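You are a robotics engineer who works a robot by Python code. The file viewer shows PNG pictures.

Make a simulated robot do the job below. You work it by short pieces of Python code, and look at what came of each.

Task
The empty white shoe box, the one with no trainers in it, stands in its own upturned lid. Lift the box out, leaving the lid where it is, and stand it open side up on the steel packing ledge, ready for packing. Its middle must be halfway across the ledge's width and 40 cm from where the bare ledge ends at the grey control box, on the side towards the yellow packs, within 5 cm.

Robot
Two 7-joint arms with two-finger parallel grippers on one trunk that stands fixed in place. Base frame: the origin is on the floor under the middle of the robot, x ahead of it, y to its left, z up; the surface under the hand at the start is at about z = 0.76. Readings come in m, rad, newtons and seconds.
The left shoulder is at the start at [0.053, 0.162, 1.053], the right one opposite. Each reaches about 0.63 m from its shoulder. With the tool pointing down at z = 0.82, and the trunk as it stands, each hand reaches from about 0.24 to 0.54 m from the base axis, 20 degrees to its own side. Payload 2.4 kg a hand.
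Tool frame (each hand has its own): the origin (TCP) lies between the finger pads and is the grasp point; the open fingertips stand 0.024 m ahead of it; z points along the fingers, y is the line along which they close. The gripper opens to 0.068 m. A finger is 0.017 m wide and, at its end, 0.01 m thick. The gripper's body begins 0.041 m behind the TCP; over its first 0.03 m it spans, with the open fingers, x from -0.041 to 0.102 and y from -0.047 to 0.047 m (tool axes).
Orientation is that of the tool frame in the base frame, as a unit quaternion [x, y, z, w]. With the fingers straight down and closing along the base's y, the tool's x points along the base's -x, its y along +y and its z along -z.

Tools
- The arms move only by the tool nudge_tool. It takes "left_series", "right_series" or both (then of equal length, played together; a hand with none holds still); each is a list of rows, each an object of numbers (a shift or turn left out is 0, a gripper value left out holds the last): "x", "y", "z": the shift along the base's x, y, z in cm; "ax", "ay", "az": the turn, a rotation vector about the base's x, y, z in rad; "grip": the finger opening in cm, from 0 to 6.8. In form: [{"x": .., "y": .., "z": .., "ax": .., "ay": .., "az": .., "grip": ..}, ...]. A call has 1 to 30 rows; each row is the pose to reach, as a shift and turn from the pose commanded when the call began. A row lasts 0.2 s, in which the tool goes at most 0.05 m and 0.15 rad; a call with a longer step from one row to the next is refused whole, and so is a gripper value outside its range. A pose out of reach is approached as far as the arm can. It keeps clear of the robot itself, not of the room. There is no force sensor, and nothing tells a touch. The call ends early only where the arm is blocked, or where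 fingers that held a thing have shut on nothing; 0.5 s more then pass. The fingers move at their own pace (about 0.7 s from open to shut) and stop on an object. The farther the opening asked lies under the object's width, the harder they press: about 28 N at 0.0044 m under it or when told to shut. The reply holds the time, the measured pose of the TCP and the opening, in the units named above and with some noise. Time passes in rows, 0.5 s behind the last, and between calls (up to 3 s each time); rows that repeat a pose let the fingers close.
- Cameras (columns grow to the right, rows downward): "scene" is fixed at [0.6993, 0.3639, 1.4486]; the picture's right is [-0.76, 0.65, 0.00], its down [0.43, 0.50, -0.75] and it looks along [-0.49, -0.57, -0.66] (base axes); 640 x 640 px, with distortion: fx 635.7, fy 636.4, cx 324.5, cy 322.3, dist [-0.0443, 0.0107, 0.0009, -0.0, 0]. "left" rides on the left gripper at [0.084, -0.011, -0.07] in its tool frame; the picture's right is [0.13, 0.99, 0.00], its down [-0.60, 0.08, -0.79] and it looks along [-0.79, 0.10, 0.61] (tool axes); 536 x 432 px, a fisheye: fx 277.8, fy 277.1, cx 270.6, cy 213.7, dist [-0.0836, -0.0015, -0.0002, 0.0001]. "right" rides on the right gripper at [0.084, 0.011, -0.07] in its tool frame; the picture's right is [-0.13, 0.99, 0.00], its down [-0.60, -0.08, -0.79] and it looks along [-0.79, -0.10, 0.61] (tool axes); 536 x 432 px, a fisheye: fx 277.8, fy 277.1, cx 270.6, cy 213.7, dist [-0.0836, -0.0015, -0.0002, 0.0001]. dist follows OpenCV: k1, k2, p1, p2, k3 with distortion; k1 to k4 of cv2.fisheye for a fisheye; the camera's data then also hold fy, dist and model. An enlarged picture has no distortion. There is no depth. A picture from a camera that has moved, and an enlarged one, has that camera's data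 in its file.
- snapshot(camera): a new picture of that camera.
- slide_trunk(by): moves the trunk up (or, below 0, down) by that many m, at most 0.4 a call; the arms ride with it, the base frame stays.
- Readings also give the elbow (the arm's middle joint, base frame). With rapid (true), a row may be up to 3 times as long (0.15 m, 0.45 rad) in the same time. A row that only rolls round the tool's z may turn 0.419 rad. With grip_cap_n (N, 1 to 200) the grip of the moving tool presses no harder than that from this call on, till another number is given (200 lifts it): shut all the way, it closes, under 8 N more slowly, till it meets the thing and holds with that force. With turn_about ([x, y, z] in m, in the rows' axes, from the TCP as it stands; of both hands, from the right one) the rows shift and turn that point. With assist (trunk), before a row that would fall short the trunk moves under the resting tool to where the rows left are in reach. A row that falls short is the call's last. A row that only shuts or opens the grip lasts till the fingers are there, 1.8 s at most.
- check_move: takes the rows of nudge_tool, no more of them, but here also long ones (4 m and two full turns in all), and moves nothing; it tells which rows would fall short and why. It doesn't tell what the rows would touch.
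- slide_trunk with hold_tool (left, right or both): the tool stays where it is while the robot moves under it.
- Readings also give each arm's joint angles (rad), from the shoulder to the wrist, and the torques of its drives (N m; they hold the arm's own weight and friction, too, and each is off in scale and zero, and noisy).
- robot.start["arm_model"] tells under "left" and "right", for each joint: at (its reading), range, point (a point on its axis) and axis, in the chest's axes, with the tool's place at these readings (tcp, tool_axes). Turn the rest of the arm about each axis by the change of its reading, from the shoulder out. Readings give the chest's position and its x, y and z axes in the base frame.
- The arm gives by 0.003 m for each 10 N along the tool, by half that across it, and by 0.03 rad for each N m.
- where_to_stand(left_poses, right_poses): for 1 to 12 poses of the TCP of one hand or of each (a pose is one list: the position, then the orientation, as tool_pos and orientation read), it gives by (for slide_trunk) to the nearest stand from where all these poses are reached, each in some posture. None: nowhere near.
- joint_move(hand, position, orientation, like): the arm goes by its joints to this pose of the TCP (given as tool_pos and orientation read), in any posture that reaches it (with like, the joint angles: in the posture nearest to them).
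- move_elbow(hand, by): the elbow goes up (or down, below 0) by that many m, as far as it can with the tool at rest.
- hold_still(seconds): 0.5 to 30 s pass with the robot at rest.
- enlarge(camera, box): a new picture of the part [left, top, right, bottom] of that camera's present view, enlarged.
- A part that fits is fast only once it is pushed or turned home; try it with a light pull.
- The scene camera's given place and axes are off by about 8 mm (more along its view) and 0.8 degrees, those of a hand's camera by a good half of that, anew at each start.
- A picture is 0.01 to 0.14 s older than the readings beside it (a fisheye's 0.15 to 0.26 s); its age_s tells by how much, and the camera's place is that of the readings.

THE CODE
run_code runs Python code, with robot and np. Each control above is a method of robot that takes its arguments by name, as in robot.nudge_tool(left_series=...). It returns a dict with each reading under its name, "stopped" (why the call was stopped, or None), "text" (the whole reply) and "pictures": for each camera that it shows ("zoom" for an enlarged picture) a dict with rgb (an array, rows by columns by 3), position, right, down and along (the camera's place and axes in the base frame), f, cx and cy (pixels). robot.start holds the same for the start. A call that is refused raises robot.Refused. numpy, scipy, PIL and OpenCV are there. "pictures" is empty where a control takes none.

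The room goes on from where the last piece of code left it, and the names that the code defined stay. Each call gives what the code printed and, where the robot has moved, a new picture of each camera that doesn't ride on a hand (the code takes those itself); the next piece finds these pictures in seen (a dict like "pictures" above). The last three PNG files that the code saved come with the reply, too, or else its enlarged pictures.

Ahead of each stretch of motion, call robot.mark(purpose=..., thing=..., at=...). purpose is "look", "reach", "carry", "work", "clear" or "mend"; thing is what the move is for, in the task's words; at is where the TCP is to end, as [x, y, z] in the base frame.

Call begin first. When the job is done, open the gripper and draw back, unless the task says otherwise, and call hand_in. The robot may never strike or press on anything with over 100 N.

Request:
begin()

```text
The code runs in /workdir/runs/start0.
clock: 0.0
left_tool_pos: [0.3667, 0.0714, 1.0914]
left_orientation: [0.0, 1.0, 0.001, 0.001]
left_width: 0.068
left_joint angles: [2.126, 0.396, -1.368, 1.333, -1.241, 2.007, -2.089]
left_joint torques: [7.15, -0.31, 3.22, -0.88, 0.06, -0.08, -0.05]
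left_elbow: [0.2595, 0.2286, 1.1524]
right_tool_pos: [0.3772, -0.2351, 1.0761]
right_orientation: [0.001, 1.0, -0.001, 0.001]
right_width: 0.068
right_joint angles: [2.211, 0.829, -1.587, 1.356, -1.293, 1.998, -2.557]
right_joint torques: [7.5, -1.46, 3.68, -0.48, 0.03, 0.01, -0.01]
right_elbow: [0.2104, -0.3223, 1.1396]
trunk travel left (down, up): [-0.268, 0.582]
chest position: [0.0204, -0.0009, 1.0577]
chest axes: [[0.9925, -0.0001, -0.1224], [0.0002, 1.0, 0.0011], [0.1224, -0.0011, 0.9925]]
at 0 s; pictures: scene
```

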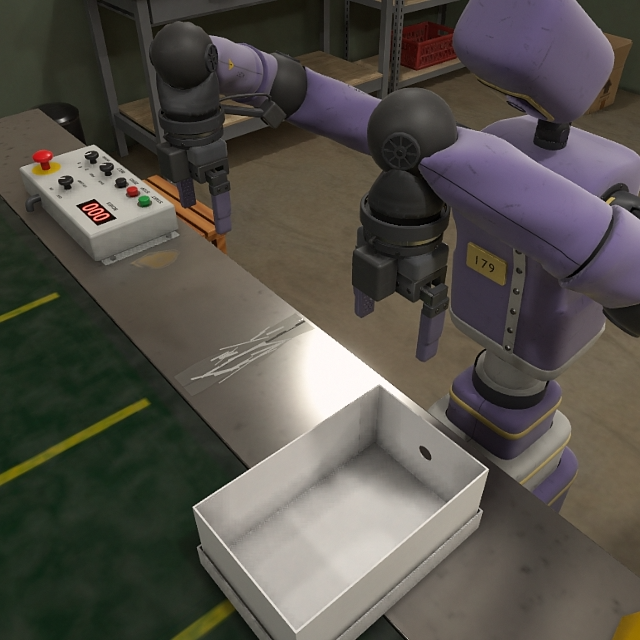

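```python
import json
print(robot.start.keys())
print({k:v for k,v in robot.start['pictures']['scene'].items() if k!='rgb'})
print(robot.start['arm_model'])
from PIL import Image
P={}
for c in ['left','right','scene']:
    r=robot.snapshot(camera=c)
    p=r['pictures'][c]; P[c]=p
    print({k:v for k,v in p.items() if k!='rgb'})
    Image.fromarray(p['rgb']).resize((p['rgb'].shape[1]*2,p['rgb'].shape[0]*2),Image.LANCZOS).save(c+'0.png')
```

```text
dict_keys(['stopped', 'text', 'clock', 'left_tool_pos', 'left_orientation', 'left_width', 'left_joint angles', 'left_joint torques', 'left_elbow', 'right_tool_pos', 'right_orientation', 'right_width', 'right_joint angles', 'right_joint torques', 'right_elbow', 'trunk travel left (down, up)', 'chest position', 'chest axes', 'pictures', 'arm_model'])
{'position': array([0.6993, 0.3639, 1.4486]), 'right': array([-0.7564,  0.6542,  0.    ]), 'down': array([ 0.4299,  0.4971, -0.7537]), 'along': array([-0.493 , -0.5701, -0.6572]), 'f': 635.7, 'cx': 324.5, 'cy': 322.3, 'fy': 636.4, 'dist': array([-0.0443,  0.0107,  0.0009, -0.    ,  0.    ]), 'model': 'radial', 'age_s': 0.024}
{'left': {'at': [2.12581, 0.39671, -1.36904, 1.33413, -1.2418, 2.0073, -2.08951], 'range': [[-1.15192, 2.96706], [-0.40143, 2.56563], [-2.56563, 2.56563], [0.03491, 2.51327], [-2.86234, 2.86234], [-2.00713, 2.00713], [-3.00197, 3.00197]], 'point': [[0.0331, 0.1022, -0.0008], [0.0331, 0.1634, -0.0009], [0.0897, 0.1911, 0.0333], [0.2278, 0.2322, 0.1226], [0.2747, 0.192, 0.1657], [0.3347, 0.0738, 0.2362], [0.3409, 0.0738, 0.1815]], 'axis': [[-0.0001, -1.0, 0.0011], [-0.5166, 0.001, 0.8562], [-0.7898, -0.3868, -0.476], [0.5724, -0.1858, -0.7987], [-0.3995, 0.7874, -0.4695], [0.8626, 0.4962, 0.0982], [-0.1123, -0.0014, 0.9937]], 'slides': [False, False, False, False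, False, False, False], 'tcp': [0.3534, 0.074, 0.0712], 'tool_axes': [[-0.9937, -0.0005, -0.1123], [-0.0007, 1.0, 0.0013], [0.1123, 0.0014, -0.9937]]}, 'right': {'at': [2.21168, 0.82868, -1.5872, 1.3563, -1.29346, 1.9977, -2.55621], 'range': [[-1.15192, 2.96706], [-0.40143, 2.56563], [-2.56563, 2.56563], [0.03491, 2.51327], [-2.86234, 2.86234], [-2.00713, 2.00713], [-3.00197, 3.00197]], 'point': [[0.033, -0.1, -0.0006], [0.033, -0.1611, -0.0005], [0.0722, -0.214, 0.0281], [0.1796, -0.3196, 0.1057], [0.2403, -0.3067, 0.1485], [0.3466, -0.231, 0.2228], [0.3528, -0.2312, 0.1681]], 'axis': [[-0.0001, -1.0, 0.0011], [0.588, -0.0009, -0.8088], [0.5465, -0.7367, 0.3982], [-0.5782, 0.012, 0.8158], [0.7082, 0.5037, 0.4946], [-0.5478, 0.8341, -0.065], [0.112, -0.0039, -0.9937]], 'slides': [False, False, False, False, False, False, False], 'tcp': [0.3652, -0.2317, 0.0578], 'tool_axes': [[-0.9937, 0.0011, -0.112], [0.0015, 1.0, -0.0037], [0.112, -0.0039, -0.9937]]}}
{'position': array([0.282 , 0.0618, 1.1612]), 'right': array([-1.293e-01,  9.916e-01,  8.000e-04]), 'down': array([0.6022, 0.0779, 0.7945]), 'along': array([ 0.7878,  0.1032, -0.6072]), 'f': 277.8, 'cx': 270.6, 'cy': 213.7, 'fy': 277.1, 'dist': array([-0.0836, -0.0015, -0.0002,  0.0001]), 'model': 'fisheye', 'age_s': 0.194}
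{'position': array([ 0.2928, -0.2217,  1.146 ]), 'right': array([ 1.290e-01,  9.917e-01, -8.000e-04]), 'down': array([ 0.6022, -0.0777,  0.7946]), 'along': array([ 0.7879, -0.103 , -0.6071]), 'f': 277.8, 'cx': 270.6, 'cy': 213.7, 'fy': 277.1, 'dist': array([-0.0836, -0.0015, -0.0002,  0.0001]), 'model': 'fisheye', 'age_s': 0.26}
{'position': array([0.6993, 0.3639, 1.4486]), 'right': array([-0.7564,  0.6542,  0.    ]), 'down': array([ 0.4299,  0.4971, -0.7537]), 'along': array([-0.493 , -0.5701, -0.6572]), 'f': 635.7, 'cx': 324.5, 'cy': 322.3, 'fy': 636.4, 'dist': array([-0.0443,  0.0107,  0.0009, -0.    ,  0.    ]), 'model': 'radial', 'age_s': 0.024}
at 0 s; pictures: left0.png, right0.png, scene0.png
```

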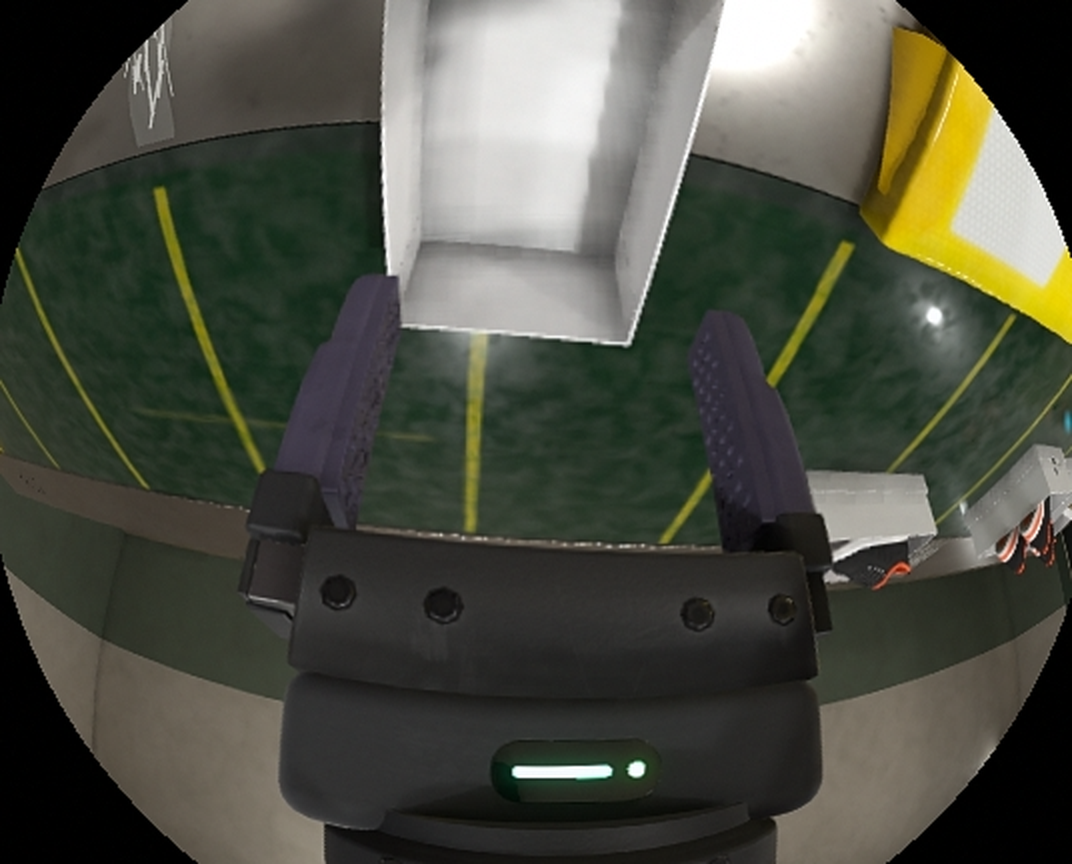

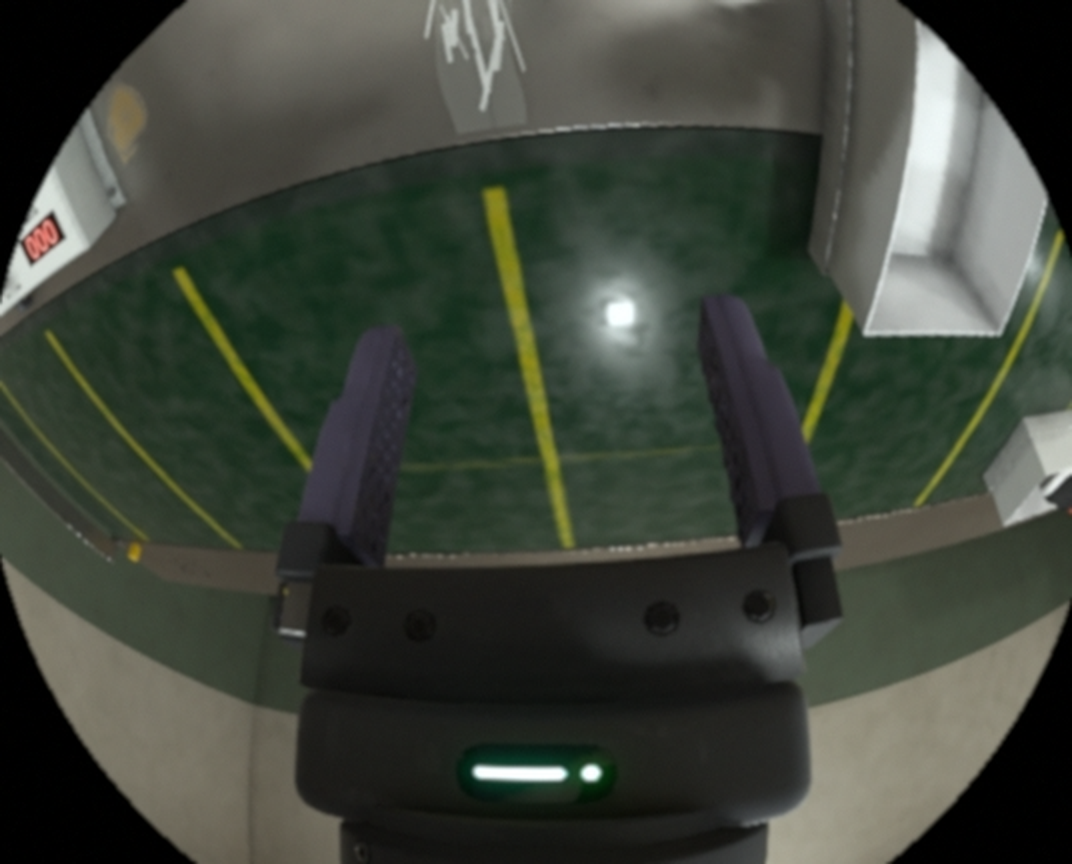

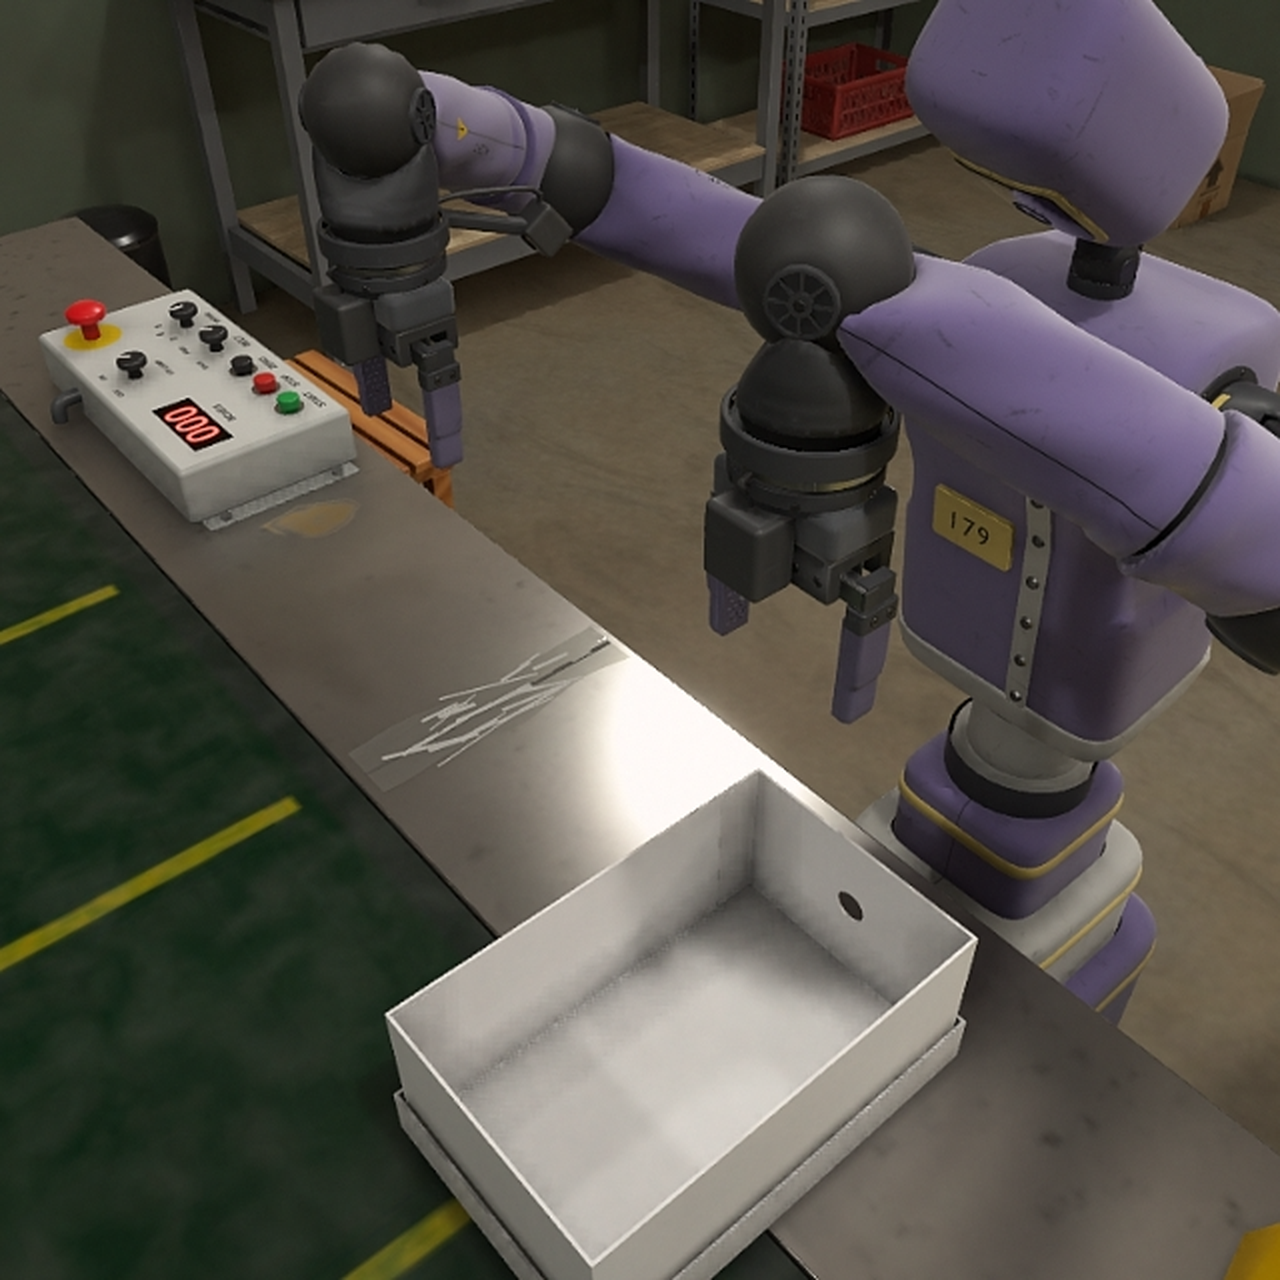

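```python
import cv2
from scipy.spatial.transform import Rotation as Rot
def Kof(p): return np.array([[p['f'],0,p['cx']],[0,p.get('fy',p['f']),p['cy']],[0,0,1.]])
def Rof(p): return np.array([p['right'],p['down'],p['along']]).T
def ray(p,uv):
    uv=np.array(uv,float).reshape(1,1,2)
    m=p.get('model')
    if m=='fisheye': n=cv2.fisheye.undistortPoints(uv,Kof(p),np.array(p['dist'],float))
    elif m=='radial': n=cv2.undistortPoints(uv,Kof(p),np.array(p['dist'],float))
    else: n=cv2.undistortPoints(uv,Kof(p),None)
    d=Rof(p)@np.array([*n.ravel(),1]); return np.array(p['position']),d/np.linalg.norm(d)
def onz(p,uv,z):
    o,d=ray(p,uv); return o+d*(z-o[2])/d[2]
def proj(p,X):
    X=np.atleast_2d(np.array(X,float)); c=(X-p['position'])@np.linalg.inv(Rof(p)).T
    m=p.get('model')
    if m=='fisheye': u,_=cv2.fisheye.projectPoints(c.reshape(-1,1,3),np.zeros(3),np.zeros(3),Kof(p),np.array(p['dist'],float))
    else: u,_=cv2.projectPoints(c.reshape(-1,1,3),np.zeros(3),np.zeros(3),Kof(p),np.array(p['dist'],float) if m=='radial' else None)
    return u.reshape(-1,2)
def tri(obs):
    A=np.zeros((3,3));b=np.zeros(3);rs=[]
    for p,uv in obs:
        o,d=ray(p,uv);M=np.eye(3)-np.outer(d,d);A+=M;b+=M@o;rs.append((o,M))
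    X=np.linalg.solve(A,b);return X,[round(float(np.linalg.norm(M@(X-o))),4) for o,M in rs]
np.set_printoptions(precision=4,suppress=True)
Z={}
for n,b in dict(a=[170,470,340,640],b=[350,370,520,540],c=[60,170,230,340]).items():
    r=robot.enlarge(camera='scene',box=b); Z[n]=r['pictures']['zoom']
    print({k:v for k,v in Z[n].items() if k!='rgb'},Z[n]['rgb'].shape)
```

```text
{'position': array([0.6993, 0.3639, 1.4486]), 'right': array([-0.7564,  0.6542,  0.    ]), 'down': array([ 0.4299,  0.4971, -0.7537]), 'along': array([-0.493 , -0.5701, -0.6572]), 'f': 2348.6, 'cx': 579.8, 'cy': -546.2, 'age_s': 0.024} (640, 640, 3)
{'position': array([0.6993, 0.3639, 1.4486]), 'right': array([-0.7564,  0.6542,  0.    ]), 'down': array([ 0.4299,  0.4971, -0.7537]), 'along': array([-0.493 , -0.5701, -0.6572]), 'f': 2370.2, 'cx': -95.2, 'cy': -177.6, 'age_s': 0.024} (640, 640, 3)
{'position': array([0.6993, 0.3639, 1.4486]), 'right': array([-0.7564,  0.6542,  0.    ]), 'down': array([ 0.4299,  0.4971, -0.7537]), 'along': array([-0.493 , -0.5701, -0.6572]), 'f': 2357.6, 'cx': 990.8, 'cy': 572.4, 'age_s': 0.024} (640, 640, 3)
at 0 s; pictures: 005_zoom.png, 006_zoom.png, 007_zoom.png
```

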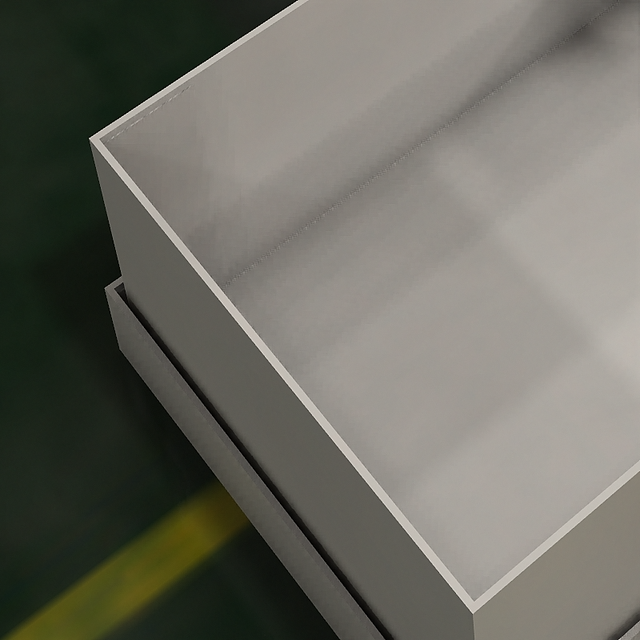

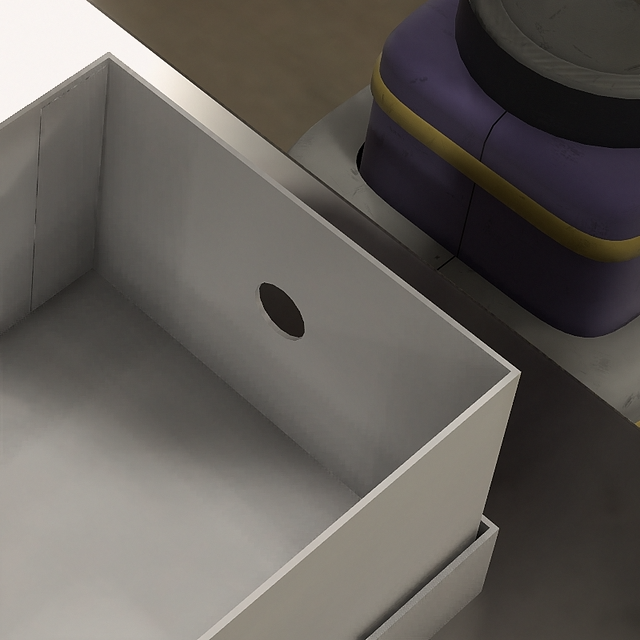

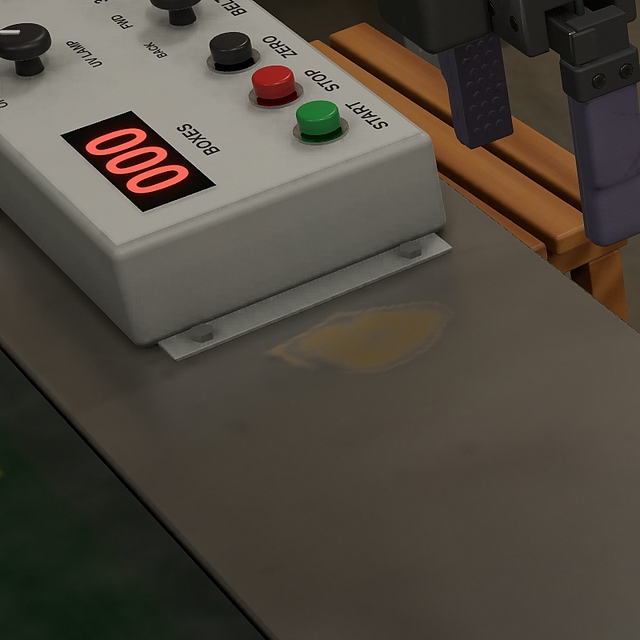

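```python
L,Rr,S=P['left'],P['right'],P['scene']
h=lambda u,v:((u-0.5)/2,(v-0.5)/2)
print('far -y corner',tri([(Z['a'],(89,138)),(L,h(400,327)),(Rr,h(864,335))]))
print('far +y corner',tri([(Z['a'],(475,612)),(L,h(631,346)),(Rr,h(1001,335))]))
print('hand only',tri([(L,h(400,327)),(Rr,h(864,335))]),tri([(L,h(631,346)),(Rr,h(1001,335))]))
print('yellow end',tri([(S,h(295,802)),(L,h(160,188)),(Rr,h(493,188))]))
print('yellow end2',tri([(S,h(116,590)),(Rr,h(178,270))]))
print('tape',tri([(S,h(385,793)),(L,h(174,137)),(Rr,h(527,124))]),tri([(S,h(349,752)),(L,h(138,147)),(Rr,h(457,133))]))
print('flange',tri([(Z['c'],(177,361)),(Rr,h(126,205))]))
for z in (0.86,0.87,0.88):
    c=[onz(Z['a'],(89,138),z),onz(Z['a'],(475,612),z),onz(Z['b'],(521,373),z),onz(Z['b'],(108,53),z)]
    print(z,np.array(c),[np.linalg.norm(c[i]-c[i-1]) for i in range(4)])
for z in (0.76,):
    print('flange',onz(Z['c'],(177,361),z),onz(Z['c'],(453,249),z),'box base',onz(Z['c'],(140,347),z),onz(Z['c'],(445,228),z))
    print('far edge',[onz(S,h(*q),z) for q in [(0,388),(200,610),(495,935),(775,1235)]])
    print('near edge',[onz(S,h(*q),z) for q in [(78,218),(455,512),(610,635),(760,750),(1120,1027),(1278,1152)]])
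    print('lid bottom',onz(Z['a'],(120,349),z),onz(Z['b'],(483,590),z))
```

```text
far -y corner (array([ 0.5606, -0.0071,  0.8689]), [0.0005, 0.0043, 0.0041])
far +y corner (array([0.5585, 0.1655, 0.8707]), [0.0019, 0.0048, 0.0042])
hand only (array([ 0.5611, -0.0068,  0.8683]), [0.0042, 0.0042]) (array([0.554 , 0.1628, 0.8746]), [0.0041, 0.0041])
yellow end (array([ 0.4865, -0.2859,  0.7479]), [0.003, 0.0037, 0.0048])
yellow end2 (array([ 0.486 , -0.613 ,  0.7541]), [0.0064, 0.0064])
tape (array([ 0.4313, -0.2512,  0.7493]), [0.0047, 0.0054, 0.0055]) (array([ 0.4305, -0.3034,  0.7502]), [0.0038, 0.0037, 0.0048])
flange (array([ 0.3839, -0.628 ,  0.7618]), [0.0078, 0.0078])
0.86 [[ 0.5585 -0.0134  0.86  ]
 [ 0.5579  0.1613  0.86  ]
 [ 0.2822  0.1627  0.86  ]
 [ 0.2835 -0.0113  0.86  ]] [np.float64(0.27500419286166883), np.float64(0.1746837856235901), np.float64(0.27565928650427807), np.float64(0.173955370054867)]
0.87 [[ 0.5609 -0.007   0.87  ]
 [ 0.5603  0.1647  0.87  ]
 [ 0.2893  0.1661  0.87  ]
 [ 0.2906 -0.0049  0.87  ]] [np.float64(0.2703320183312294), np.float64(0.17171600129427328), np.float64(0.27097598228232295), np.float64(0.1709999611174754)]
0.88 [[ 0.5633 -0.0006  0.88  ]
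 [ 0.5627  0.1682  0.88  ]
 [ 0.2964  0.1695  0.88  ]
 [ 0.2977  0.0015  0.88  ]] [np.float64(0.26565984380078983), np.float64(0.16874821696495634), np.float64(0.2662926780603678), np.float64(0.1680445521800839)]
flange [ 0.3834 -0.6177  0.76  ] [ 0.2275 -0.6153  0.76  ] box base [ 0.392  -0.6408  0.76  ] [ 0.2202 -0.6357  0.76  ]
far edge [array([ 0.4396, -1.0204,  0.76  ]), array([ 0.4438, -0.5198,  0.76  ]), array([ 0.4479, -0.0815,  0.76  ]), array([0.4487, 0.1779, 0.76  ])]
near edge [array([ 0.1927, -1.42  ,  0.76  ]), array([ 0.1966, -0.4964,  0.76  ]), array([ 0.1992, -0.2646,  0.76  ]), array([ 0.1983, -0.0882,  0.76  ]), array([0.1973, 0.2275, 0.76  ]), array([0.1988, 0.3349, 0.76  ])]
lid bottom [ 0.5673 -0.007   0.76  ] [0.288  0.1733 0.76  ]
at 0 s; pictures: none, as the robot has not moved
```

```python
r=robot.enlarge(camera='right',box=[376,0,536,180]); Z['r1']=r['pictures']['zoom']
r=robot.enlarge(camera='left',box=[376,160,536,320]); Z['l1']=r['pictures']['zoom']
r=robot.enlarge(camera='scene',box=[330,533,437,640]); Z['d']=r['pictures']['zoom']
R0=np.array(robot.start['right_tool_pos']);L0=np.array(robot.start['left_tool_pos'])
def row(d,az=0,grip=None):
    o=dict(x=float(d[0]*100),y=float(d[1]*100),z=float(d[2]*100),az=float(az))
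    if grip is not None:o['grip']=float(grip)
    return o
Lp=np.array([0.34,0.24,1.07])
rs=[row(np.array([0.425,-0.005,0.93])-R0),row(np.array([0.425,-0.005,0.848])-R0),row(np.array([0.425,-0.005,0.92])-R0),row(np.array([0.33,-0.13,0.92])-R0,-np.pi/4),row(np.array([0.235,-0.225,0.90])-R0,-np.pi/2),row(np.array([0.235,-0.225,0.845])-R0,-np.pi/2),row(np.array([0.235,-0.225,0.96])-R0,-np.pi/2)]
ls=[row(Lp-L0)]*len(rs)
print(robot.check_move(left_series=ls,right_series=rs)['text'])
print(robot.check_move(right_series=rs)['text'])
```

```text
every row is in reach
every row is in reach
at 0 s; pictures: scene, 008_zoom.png, 009_zoom.png, 010_zoom.png
```

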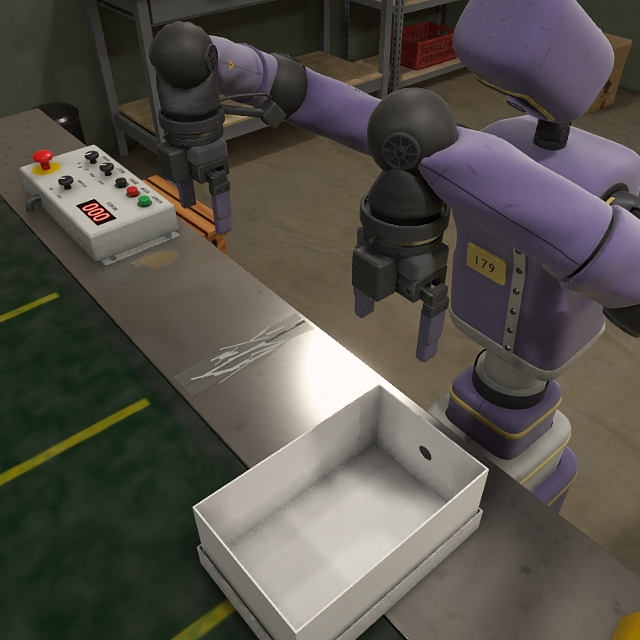

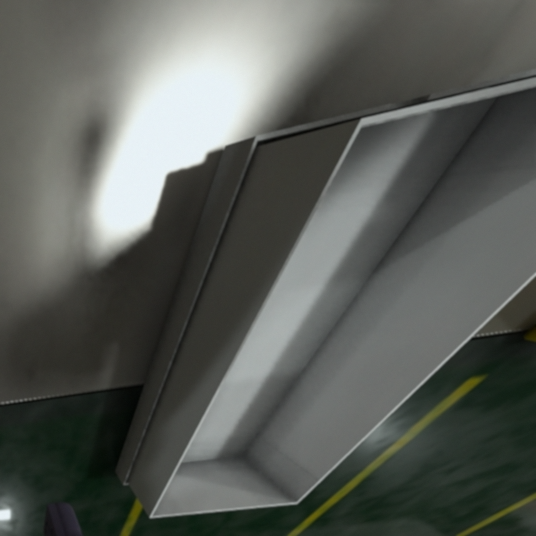

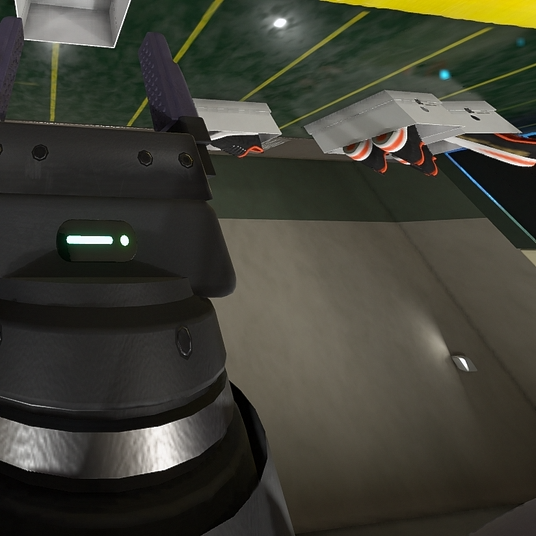

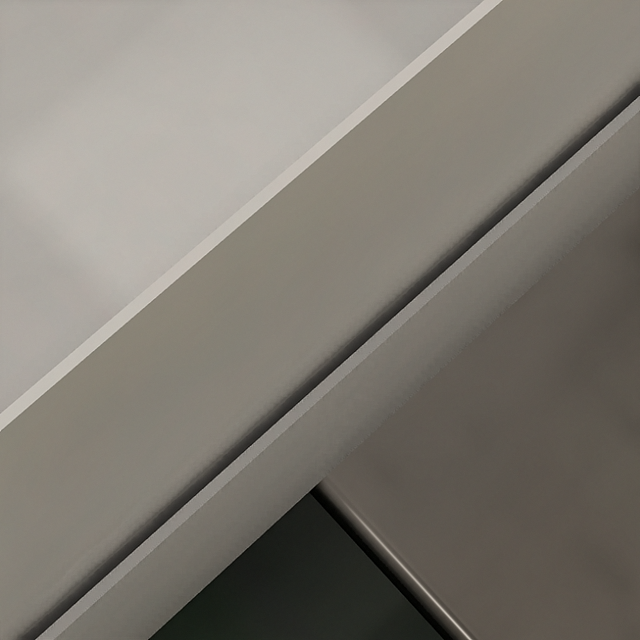

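```python
print('near -y corner',tri([(Z['b'],(108,53)),(Z['r1'],(360,119))]), tri([(Z['a'],(89,138)),(Z['r1'],(150,518))]))
def mj(t): return 10*t**3-15*t**4+6*t**5
def ss(t): t=np.clip(t,0,1); return 3*t*t-2*t**3
def bez(pts,t):
    pts=[np.array(p,float) for p in pts]
    while len(pts)>1: pts=[a*(1-t)+b*t for a,b in zip(pts,pts[1:])]
    return pts[0]
G1=np.array([0.425,-0.005,0.925]); Lp=np.array([0.335,0.235,1.085])
N=12
rs=[row(bez([R0,[0.42,-0.03,1.02],G1],ss(i/N))-R0,0,6.8-2.8*ss(i/N)) for i in range(1,N+1)]
ls=[row((Lp-L0)*ss(i/8)) for i in range(1,N+1)]
t=robot.check_move(left_series=ls,right_series=rs)['text'];print(t)
if t.startswith('every row'):
    robot.mark(purpose='reach',thing='empty white shoe box',at=[0.425,-0.005,0.848])
    r=robot.nudge_tool(left_series=ls,right_series=rs);print(r['text'])
    P1={}
    for c in ['left','right']:
        p=robot.snapshot(camera=c)['pictures'][c];P1[c]=p
        Image.fromarray(p['rgb']).resize((p['rgb'].shape[1]*2,p['rgb'].shape[0]*2),Image.LANCZOS).save(c+'1.png')
```

```text
near -y corner (array([ 0.2872, -0.0073,  0.866 ]), [0.0005, 0.0005]) (array([ 0.5625, -0.0062,  0.8728]), [0.0013, 0.0013])
every row is in reach
clock: 2.8
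left_tool_pos: [0.3339, 0.2365, 1.0844]
left_orientation: [0.0, 1.0, 0.001, 0.002]
left_width: 0.068
left_joint angles: [2.487, 0.941, -1.868, 1.588, -1.108, 1.916, -2.484]
left_joint torques: [5.1, -3.28, 3.26, -1.35, 0.05, -0.07, -0.06]
left_elbow: [0.1748, 0.3436, 1.1609]
right_tool_pos: [0.4241, -0.002, 0.9248]
right_orientation: [0.003, 1.0, -0.005, 0.001]
right_width: 0.0401
right_joint angles: [1.927, 0.129, -1.822, 1.124, -1.272, 1.482, -2.185]
right_joint torques: [9.71, 1.39, 3.67, -0.5, 0.01, -0.07, 0.01]
right_elbow: [0.2914, -0.1665, 1.0992]
left joints allow a turn about the tool's z of: [0.524, -5.585]
right joints allow a turn about the tool's z of: [5.411, -0.873]
trunk travel left (down, up): [-0.268, 0.582]
chest position: [0.0211, 0.0028, 1.0582]
chest axes: [[0.9925, -0.0002, -0.1224], [0.0, 1.0, -0.0017], [0.1224, 0.0017, 0.9925]]
at 3 s; pictures: scene, left1.png, right1.png
```

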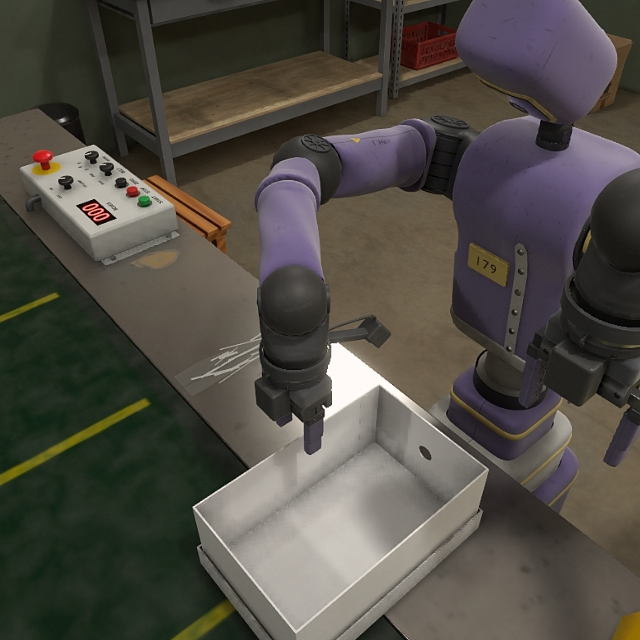

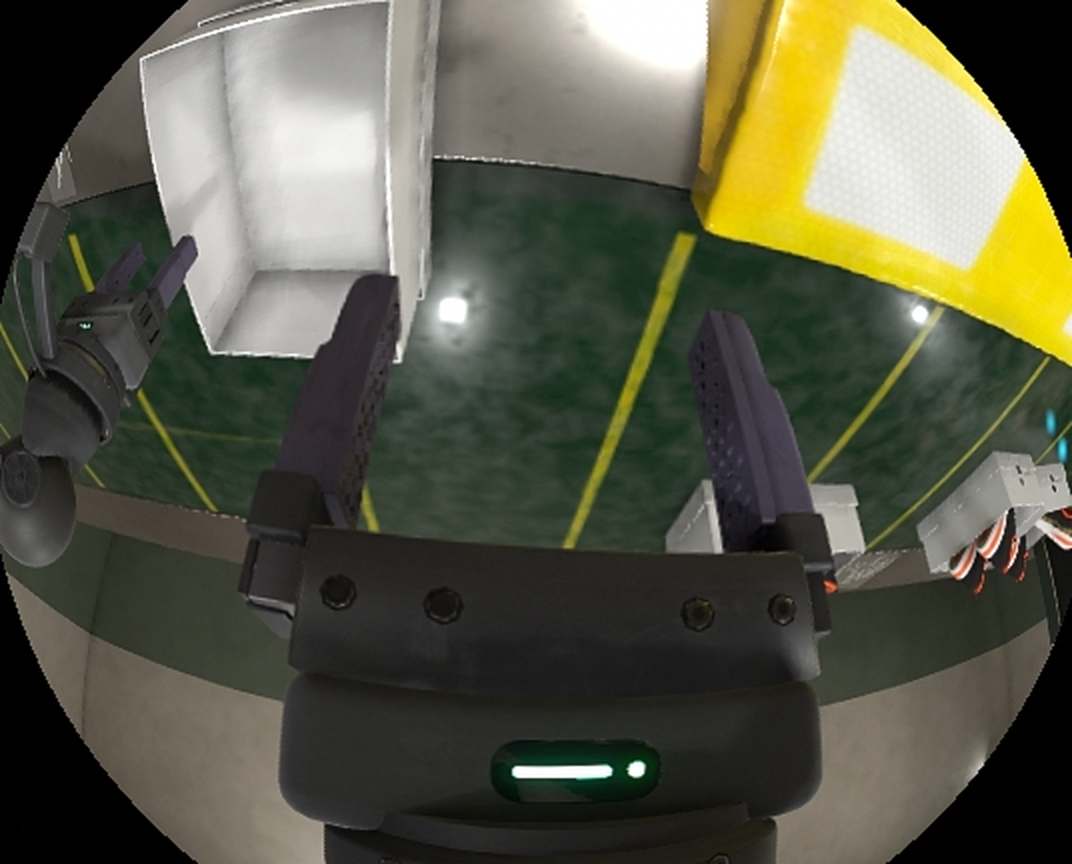

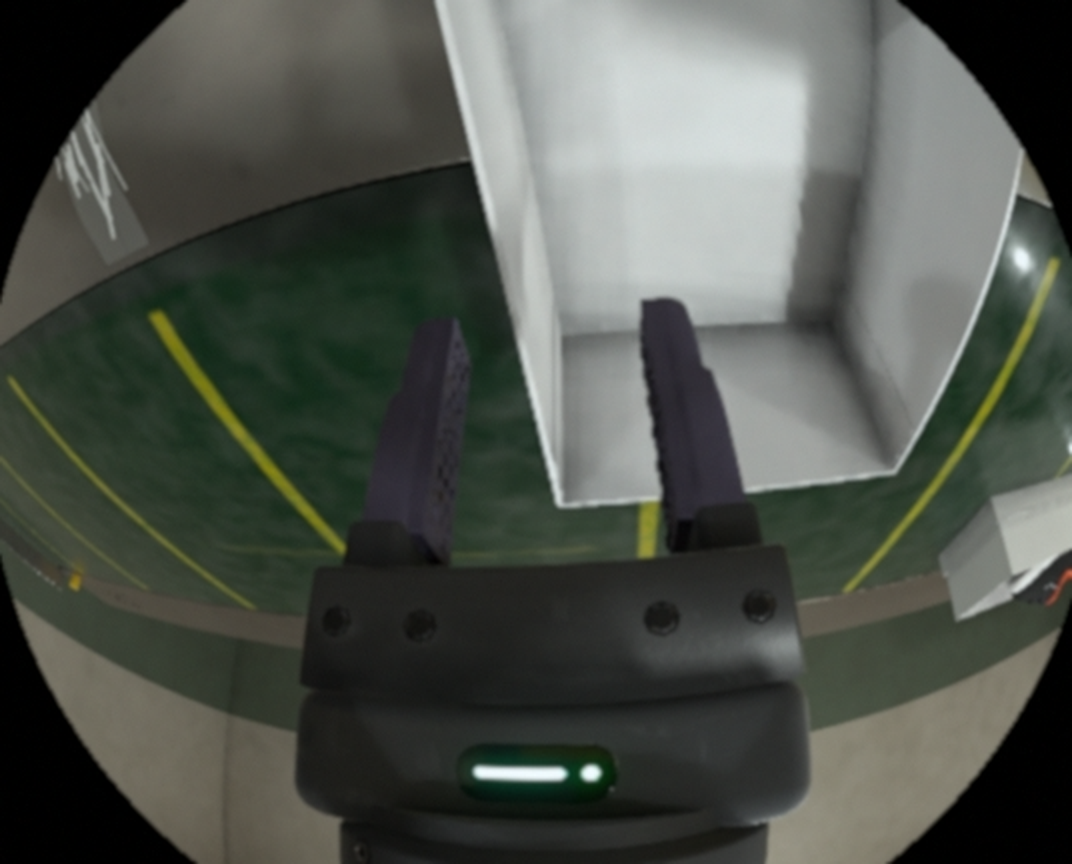

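```python
from scipy.optimize import least_squares
rr=robot.snapshot(camera='right');print(rr['text'])
L1,R1=P1['left'],P1['right']
print(R1['position'],rr['pictures']['right']['position'])
obs={
'A':[('s',Z['a'],(89,138)),('l',L,h(400,327)),('r',Rr,h(864,335)),('l',L1,h(211,354)),('r',R1,h(558,507))],
'B':[('s',Z['a'],(475,612)),('l',L,h(631,346)),('r',Rr,h(1001,335)),('l',L1,h(401,362)),('r',R1,h(898,474))],
'C':[('s',Z['b'],(521,373)),('l',L1,h(390,0))],
'D':[('s',Z['b'],(108,53)),('r',Z['r1'],(360,119)),('l',L1,h(140,58))],
'y1':[('s',S,h(295,802)),('l',L,h(160,188)),('r',Rr,h(493,188)),('r',R1,h(155,314)),('l',L1,h(73,235))],
'y2':[('s',S,h(116,590)),('r',Rr,h(178,270)),('r',R1,h(10,378))],
'y3':[('l',L,h(847,243)),('l',L1,h(687,234)),('r',R1,h(1054,260))],
't1':[('s',S,h(385,793)),('l',L,h(174,137)),('r',Rr,h(527,124)),('r',R1,h(149,243))],
't2':[('s',S,h(349,752)),('l',L,h(138,147)),('r',Rr,h(457,133)),('r',R1,h(109,265))],
'fl':[('s',Z['c'],(177,361)),('r',Rr,h(126,205))],
}
names=list(obs)
def adj(p,e):
    q=dict(p);R=Rof(p);q['position']=np.array(p['position'])+R@e[:3];R2=R@Rot.from_rotvec(e[3:]).as_matrix()
    q['right'],q['down'],q['along']=R2.T;return q
ci=dict(s=0,l=1,r=2)
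def res(x):
    E=x[:18].reshape(3,6);X=x[18:].reshape(-1,3);o=[]
    for n,Xi in zip(names,X):
        for c,p,uv in obs[n]:
            sg=0.7 if c!='s' else 0.8*p['f']/636
            o+=list((proj(adj(p,E[ci[c]]),Xi)[0]-uv)/sg)
    o+=list(E[0]/[.005,.005,.008,.008,.008,.008])+list(E[1]/([.003]*3+[.005]*3))+list(E[2]/([.003]*3+[.005]*3))
    o+=list((X[:4,2]-X[:4,2].mean())/0.001)
    return np.array(o)
x0=np.r_[np.zeros(18),np.concatenate([tri([(p,uv) for c,p,uv in obs[n]])[0] for n in names])]
s=least_squares(res,x0);E=s.x[:18].reshape(3,6);print(E,np.sqrt(np.mean(s.fun**2)))
XX=dict(zip(names,s.x[18:].reshape(-1,3)))
for n in names:print(n,XX[n])
zr=np.mean([XX[k][2] for k in 'ABCD'])
R1a=adj(R1,E[2])
print('wall',[onz(R1a,h(*q),zr) for q in [(439,0),(476,160),(522,350),(559,500)]])
Tq=Rot.from_quat(r['right_orientation']);Tp=np.array(r['right_tool_pos'])
print('tips',proj(R1a,[Tp+Tq.apply([0.0085,s_*0.02,0.024]) for s_ in(-1,1)])*2,proj(R1,[Tp+Tq.apply([0.0085,s_*0.02,0.024]) for s_ in(-1,1)])*2)
Sa=adj(S,E[0]);Zc=adj(Z['c'],E[0])
for z in (0.755,0.76):
    print('flange',onz(Zc,(177,361),z),onz(Zc,(453,249),z),'box base',onz(Zc,(140,347),z),onz(Zc,(445,228),z))
    print('far edge',[onz(Sa,h(*q),z) for q in [(200,610),(495,935),(775,1235)]])
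    print('near edge',[onz(Sa,h(*q),z) for q in [(455,512),(610,635),(760,750),(1120,1027)]])
    print('lid bottom',onz(adj(Z['a'],E[0]),(120,349),z),onz(adj(Z['b'],E[0]),(483,590),z))
```

```text
taken
[0.3422 0.0103 0.9954] [0.3422 0.0103 0.9954]
[[ 0.0037 -0.0009  0.0049  0.0112 -0.0112 -0.0088]
 [-0.0022  0.0019  0.0025 -0.0067 -0.0069 -0.0006]
 [ 0.001  -0.0011 -0.0018  0.0012 -0.0084 -0.0026]] 0.7368432587115039
A [ 0.5572 -0.0127  0.8742]
B [0.5549 0.1582 0.8752]
C [0.2855 0.1547 0.8752]
D [ 0.2856 -0.0153  0.8748]
y1 [ 0.4861 -0.2885  0.7548]
y2 [ 0.4867 -0.6259  0.7535]
y3 [0.4893 0.3806 0.7543]
t1 [ 0.4311 -0.2535  0.7565]
t2 [ 0.4307 -0.3058  0.7567]
fl [ 0.3834 -0.6438  0.7601]
wall [array([ 0.3475, -0.013 ,  0.8748]), array([ 0.3916, -0.0131,  0.8748]), array([ 0.4569, -0.0127,  0.8748]), array([ 0.5485, -0.0119,  0.8748])]
tips [[445.1796 306.0707]
 [624.4972 287.7821]] [[443.5264 299.2682]
 [625.2221 280.4706]]
flange [ 0.3812 -0.6486  0.755 ] [ 0.2214 -0.65    0.755 ] box base [ 0.3902 -0.6722  0.755 ] [ 0.214  -0.6712  0.755 ]
far edge [array([ 0.4418, -0.5462,  0.755 ]), array([ 0.4411, -0.0974,  0.755 ]), array([0.4389, 0.1657, 0.755 ])]
near edge [array([ 0.1887, -0.5279,  0.755 ]), array([ 0.1896, -0.2894,  0.755 ]), array([ 0.1873, -0.109 ,  0.755 ]), array([0.1838, 0.2118, 0.755 ])]
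lid bottom [ 0.5611 -0.0195  0.755 ] [0.2763 0.1584 0.755 ]
flange [ 0.3834 -0.6413  0.76  ] [ 0.2248 -0.6426  0.76  ] box base [ 0.3923 -0.6647  0.76  ] [ 0.2175 -0.6638  0.76  ]
far edge [array([ 0.4436, -0.5397,  0.76  ]), array([ 0.4429, -0.0941,  0.76  ]), array([0.4408, 0.1671, 0.76  ])]
near edge [array([ 0.1924, -0.5215,  0.76  ]), array([ 0.1933, -0.2847,  0.76  ]), array([ 0.191 , -0.1056,  0.76  ]), array([0.1875, 0.2129, 0.76  ])]
lid bottom [ 0.562  -0.0167  0.76  ] [0.2794 0.1599 0.76  ]
at 3 s; pictures: none, as the robot has not moved
```

```python
Z['f']=robot.enlarge(camera='scene',box=[250,370,357,477])['pictures']['zoom']
Z['g']=robot.enlarge(camera='scene',box=[505,350,640,485])['pictures']['zoom']
Z['rf']=robot.enlarge(camera='right',box=[180,110,380,310])['pictures']['zoom']
Lq=Rot.from_quat(r['left_orientation']);Lpos=np.array(r['left_tool_pos'])
for nm,(q,p,w) in dict(f=(Tq,Tp,0.02),g=(Lq,Lpos,0.034)).items():
    pts=[p+q.apply([sx*0.0085,y,0.024]) for y in (-w-0.01,-w,w,w+0.01) for sx in (-1,1)]
    print(nm,np.c_[proj(Z[nm],pts),proj(adj(Z[nm],E[0]),pts)].round(0))
pts=[Tp+Tq.apply([sx*0.0085,y,0.024]) for y in (-0.03,-0.02,0.02,0.03) for sx in (-1,1)]
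print(proj(Z['rf'],pts).round(0))
```

```text
f [[142. 250. 158. 298.]
 [214. 206. 230. 254.]
 [175. 281. 190. 330.]
 [246. 236. 262. 286.]
 [309. 411. 323. 464.]
 [381. 363. 396. 416.]
 [344. 445. 358. 498.]
 [416. 397. 431. 450.]]
g [[ 39. 176.  61. 226.]
 [ 96. 132. 119. 182.]
 [ 86. 207. 108. 258.]
 [142. 162. 166. 213.]
 [430. 439. 457. 498.]
 [485. 386. 514. 445.]
 [485. 476. 513. 537.]
 [540. 422. 570. 482.]]
[[ 96. 194.]
 [ 68. 129.]
 [144. 190.]
 [121. 123.]
 [342. 171.]
 [342. 100.]
 [394. 166.]
 [400.  94.]]
at 3 s; pictures: 020_zoom.png, 021_zoom.png, 022_zoom.png
```

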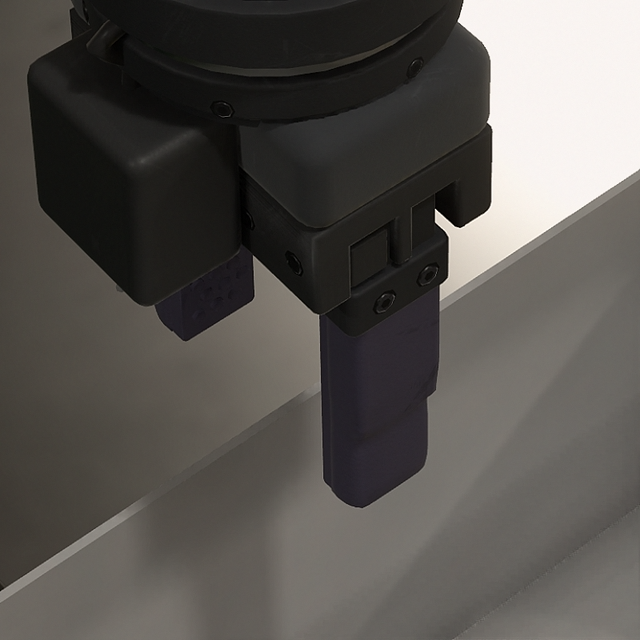

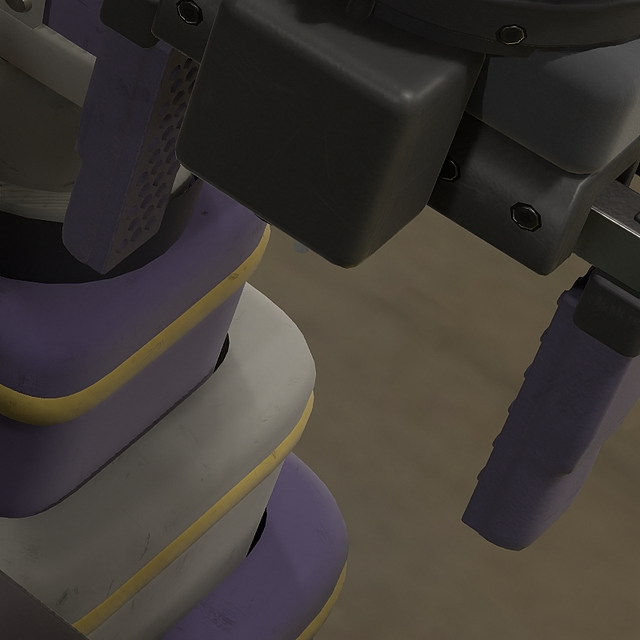

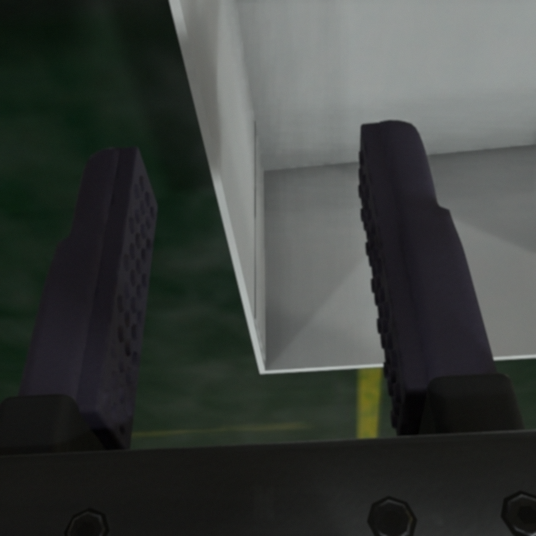

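```python
known=[('s',Z['f'],(185,341),Tp+Tq.apply([-.0085,-.02,.024]),6),('s',Z['f'],(254,298),Tp+Tq.apply([.0085,-.02,.024]),6),('s',Z['f'],(323,480),Tp+Tq.apply([-.0085,.02,.024]),6),
('s',Z['g'],(104,275),Lpos+Lq.apply([-.0085,-.034,.024]),7),('s',Z['g'],(160,230),Lpos+Lq.apply([.0085,-.034,.024]),7),('s',Z['g'],(462,519),Lpos+Lq.apply([-.0085,.034,.024]),7),
('r',Z['rf'],(137,146),Tp+Tq.apply([.0085,-.02,.024]),4),('r',Z['rf'],(158,208),Tp+Tq.apply([-.0085,-.02,.024]),4),('r',Z['rf'],(361,123),Tp+Tq.apply([.0085,.02,.024]),4)]
def res2(x):
    o=list(res(x));E=x[:18].reshape(3,6)
    for c,p,uv,X,sg in known:o+=list((proj(adj(p,E[ci[c]]),X)[0]-uv)/sg)
    return np.array(o)
s=least_squares(res2,s.x);E=s.x[:18].reshape(3,6);print(E,np.sqrt(np.mean(s.fun**2)),s.fun[-18:])
XX=dict(zip(names,s.x[18:].reshape(-1,3)))
for n in names:print(n,XX[n])
zr=np.mean([XX[k][2] for k in 'ABCD'])
R1a=adj(R1,E[2])
print('wall',[onz(R1a,h(*q),zr) for q in [(439,0),(476,160),(522,350),(559,500)]])
Sa=adj(S,E[0]);Zc=adj(Z['c'],E[0])
for z in (0.755,0.76):
    print('flange',onz(Zc,(177,361),z),onz(Zc,(453,249),z),'box base',onz(Zc,(140,347),z),onz(Zc,(445,228),z))
    print('far edge',[onz(Sa,h(*q),z) for q in [(200,610),(495,935),(775,1235)]])
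    print('near edge',[onz(Sa,h(*q),z) for q in [(455,512),(610,635),(760,750),(1120,1027)]])
    print('lid bottom',onz(adj(Z['a'],E[0]),(120,349),z),onz(adj(Z['b'],E[0]),(483,590),z))
```

```text
[[ 0.0044 -0.0043  0.0072  0.0093 -0.0112 -0.0091]
 [-0.0038 -0.0001  0.001  -0.0052 -0.0076 -0.0006]
 [-0.0018 -0.0032 -0.0028  0.0018 -0.0079 -0.0026]] 0.7347420513477153 [ 0.0233  0.3325  0.6362  0.0418 -0.7436 -0.4295  0.5073 -0.1272  0.8235
 -0.2928 -0.564  -0.3168  0.6081 -0.2567  0.55   -0.0488 -1.4352 -0.0291]
A [ 0.5544 -0.0151  0.8732]
B [0.5522 0.1559 0.8742]
C [0.2826 0.1526 0.8746]
D [ 0.2829 -0.0177  0.8739]
y1 [ 0.4835 -0.2909  0.7536]
y2 [ 0.4844 -0.6285  0.752 ]
y3 [0.4866 0.3783 0.7533]
t1 [ 0.4285 -0.2559  0.7554]
t2 [ 0.4281 -0.3082  0.7555]
fl [ 0.3809 -0.6465  0.7586]
wall [array([ 0.3449, -0.0154,  0.874 ]), array([ 0.389 , -0.0155,  0.874 ]), array([ 0.4541, -0.0151,  0.874 ]), array([ 0.5455, -0.0143,  0.874 ])]
flange [ 0.3794 -0.649   0.755 ] [ 0.22   -0.6501  0.755 ] box base [ 0.3884 -0.6725  0.755 ] [ 0.2126 -0.6713  0.755 ]
far edge [array([ 0.4398, -0.547 ,  0.755 ]), array([ 0.4388, -0.099 ,  0.755 ]), array([0.4365, 0.164 , 0.755 ])]
near edge [array([ 0.1872, -0.5285,  0.755 ]), array([ 0.1878, -0.2906,  0.755 ]), array([ 0.1852, -0.1104,  0.755 ]), array([0.1812, 0.2102, 0.755 ])]
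lid bottom [ 0.5587 -0.0212  0.755 ] [0.2738 0.1567 0.755 ]
flange [ 0.3817 -0.6417  0.76  ] [ 0.2234 -0.6428  0.76  ] box base [ 0.3906 -0.665   0.76  ] [ 0.2161 -0.6638  0.76  ]
far edge [array([ 0.4416, -0.5404,  0.76  ]), array([ 0.4406, -0.0957,  0.76  ]), array([0.4383, 0.1655, 0.76  ])]
near edge [array([ 0.1908, -0.522 ,  0.76  ]), array([ 0.1914, -0.2859,  0.76  ]), array([ 0.1889, -0.107 ,  0.76  ]), array([0.1849, 0.2113, 0.76  ])]
lid bottom [ 0.5597 -0.0184  0.76  ] [0.2768 0.1582 0.76  ]
at 3 s; pictures: none, as the robot has not moved
```

```python
def row2(d,rv=(0,0,0),grip=None):
    o=row(d,rv[2],grip);o['ax']=float(rv[0]);o['ay']=float(rv[1]);return o
DOWN=Rot.from_quat([0,1,0,0])
def pose(r): return np.array(r['right_tool_pos']),Rot.from_quat(r['right_orientation'])
def snaps(tag,cams=('left','right')):
    o={}
    for c in cams:
        p=robot.snapshot(camera=c)['pictures'][c];o[c]=p
        Image.fromarray(p['rgb']).resize((p['rgb'].shape[1]*2,p['rgb'].shape[0]*2),Image.LANCZOS).save(c+tag+'.png')
    return o
G=np.array([0.418,-0.0145,0.850]);GQ=Rot.from_rotvec([0,0,0.008])*DOWN
p,q=pose(r);rv=(GQ*q.inv()).as_rotvec();d=G-p;print(d,rv)
N=6
rs=[row2(d*np.array([ss(i/4),ss(i/4),ss(i/N)]),rv*ss(i/4),4.0-1.6*ss(i/N)) for i in range(1,N+1)]
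robot.mark(purpose='reach',thing='empty white shoe box',at=G.tolist())
r=robot.nudge_tool(right_series=rs);print(r['text'])
print((pose(r)[1]*DOWN.inv()).as_rotvec())
P2=snaps('2',['right'])
```

```text
[-0.0061 -0.0125 -0.0748] [0.01  0.002 0.014]
clock: 4.4
left_tool_pos: [0.3339, 0.2365, 1.0844]
left_orientation: [0.0, 1.0, 0.001, 0.002]
left_width: 0.068
left_joint angles: [2.487, 0.942, -1.868, 1.588, -1.108, 1.916, -2.484]
left_joint torques: [5.34, -3.28, 3.36, -1.25, 0.05, -0.07, -0.04]
left_elbow: [0.1748, 0.3436, 1.1609]
right_tool_pos: [0.4177, -0.0157, 0.8506]
right_orientation: [-0.005, 1.0, 0.001, 0.001]
right_width: 0.0254
right_joint angles: [1.778, 0.192, -1.89, 1.227, -1.386, 1.312, -2.152]
right_joint torques: [9.56, 0.12, 3.68, -0.53, 0.01, -0.04, 0.01]
right_elbow: [0.2949, -0.1827, 1.0639]
right joints allow a turn about the tool's z of: [5.411, -0.873]
trunk travel left (down, up): [-0.268, 0.582]
chest position: [0.0211, 0.0027, 1.0582]
chest axes: [[0.9925, -0.0002, -0.1224], [0.0, 1.0, -0.0016], [0.1224, 0.0016, 0.9925]]
[ 0.002 -0.002  0.01 ]
at 4 s; pictures: scene, right2.png
```

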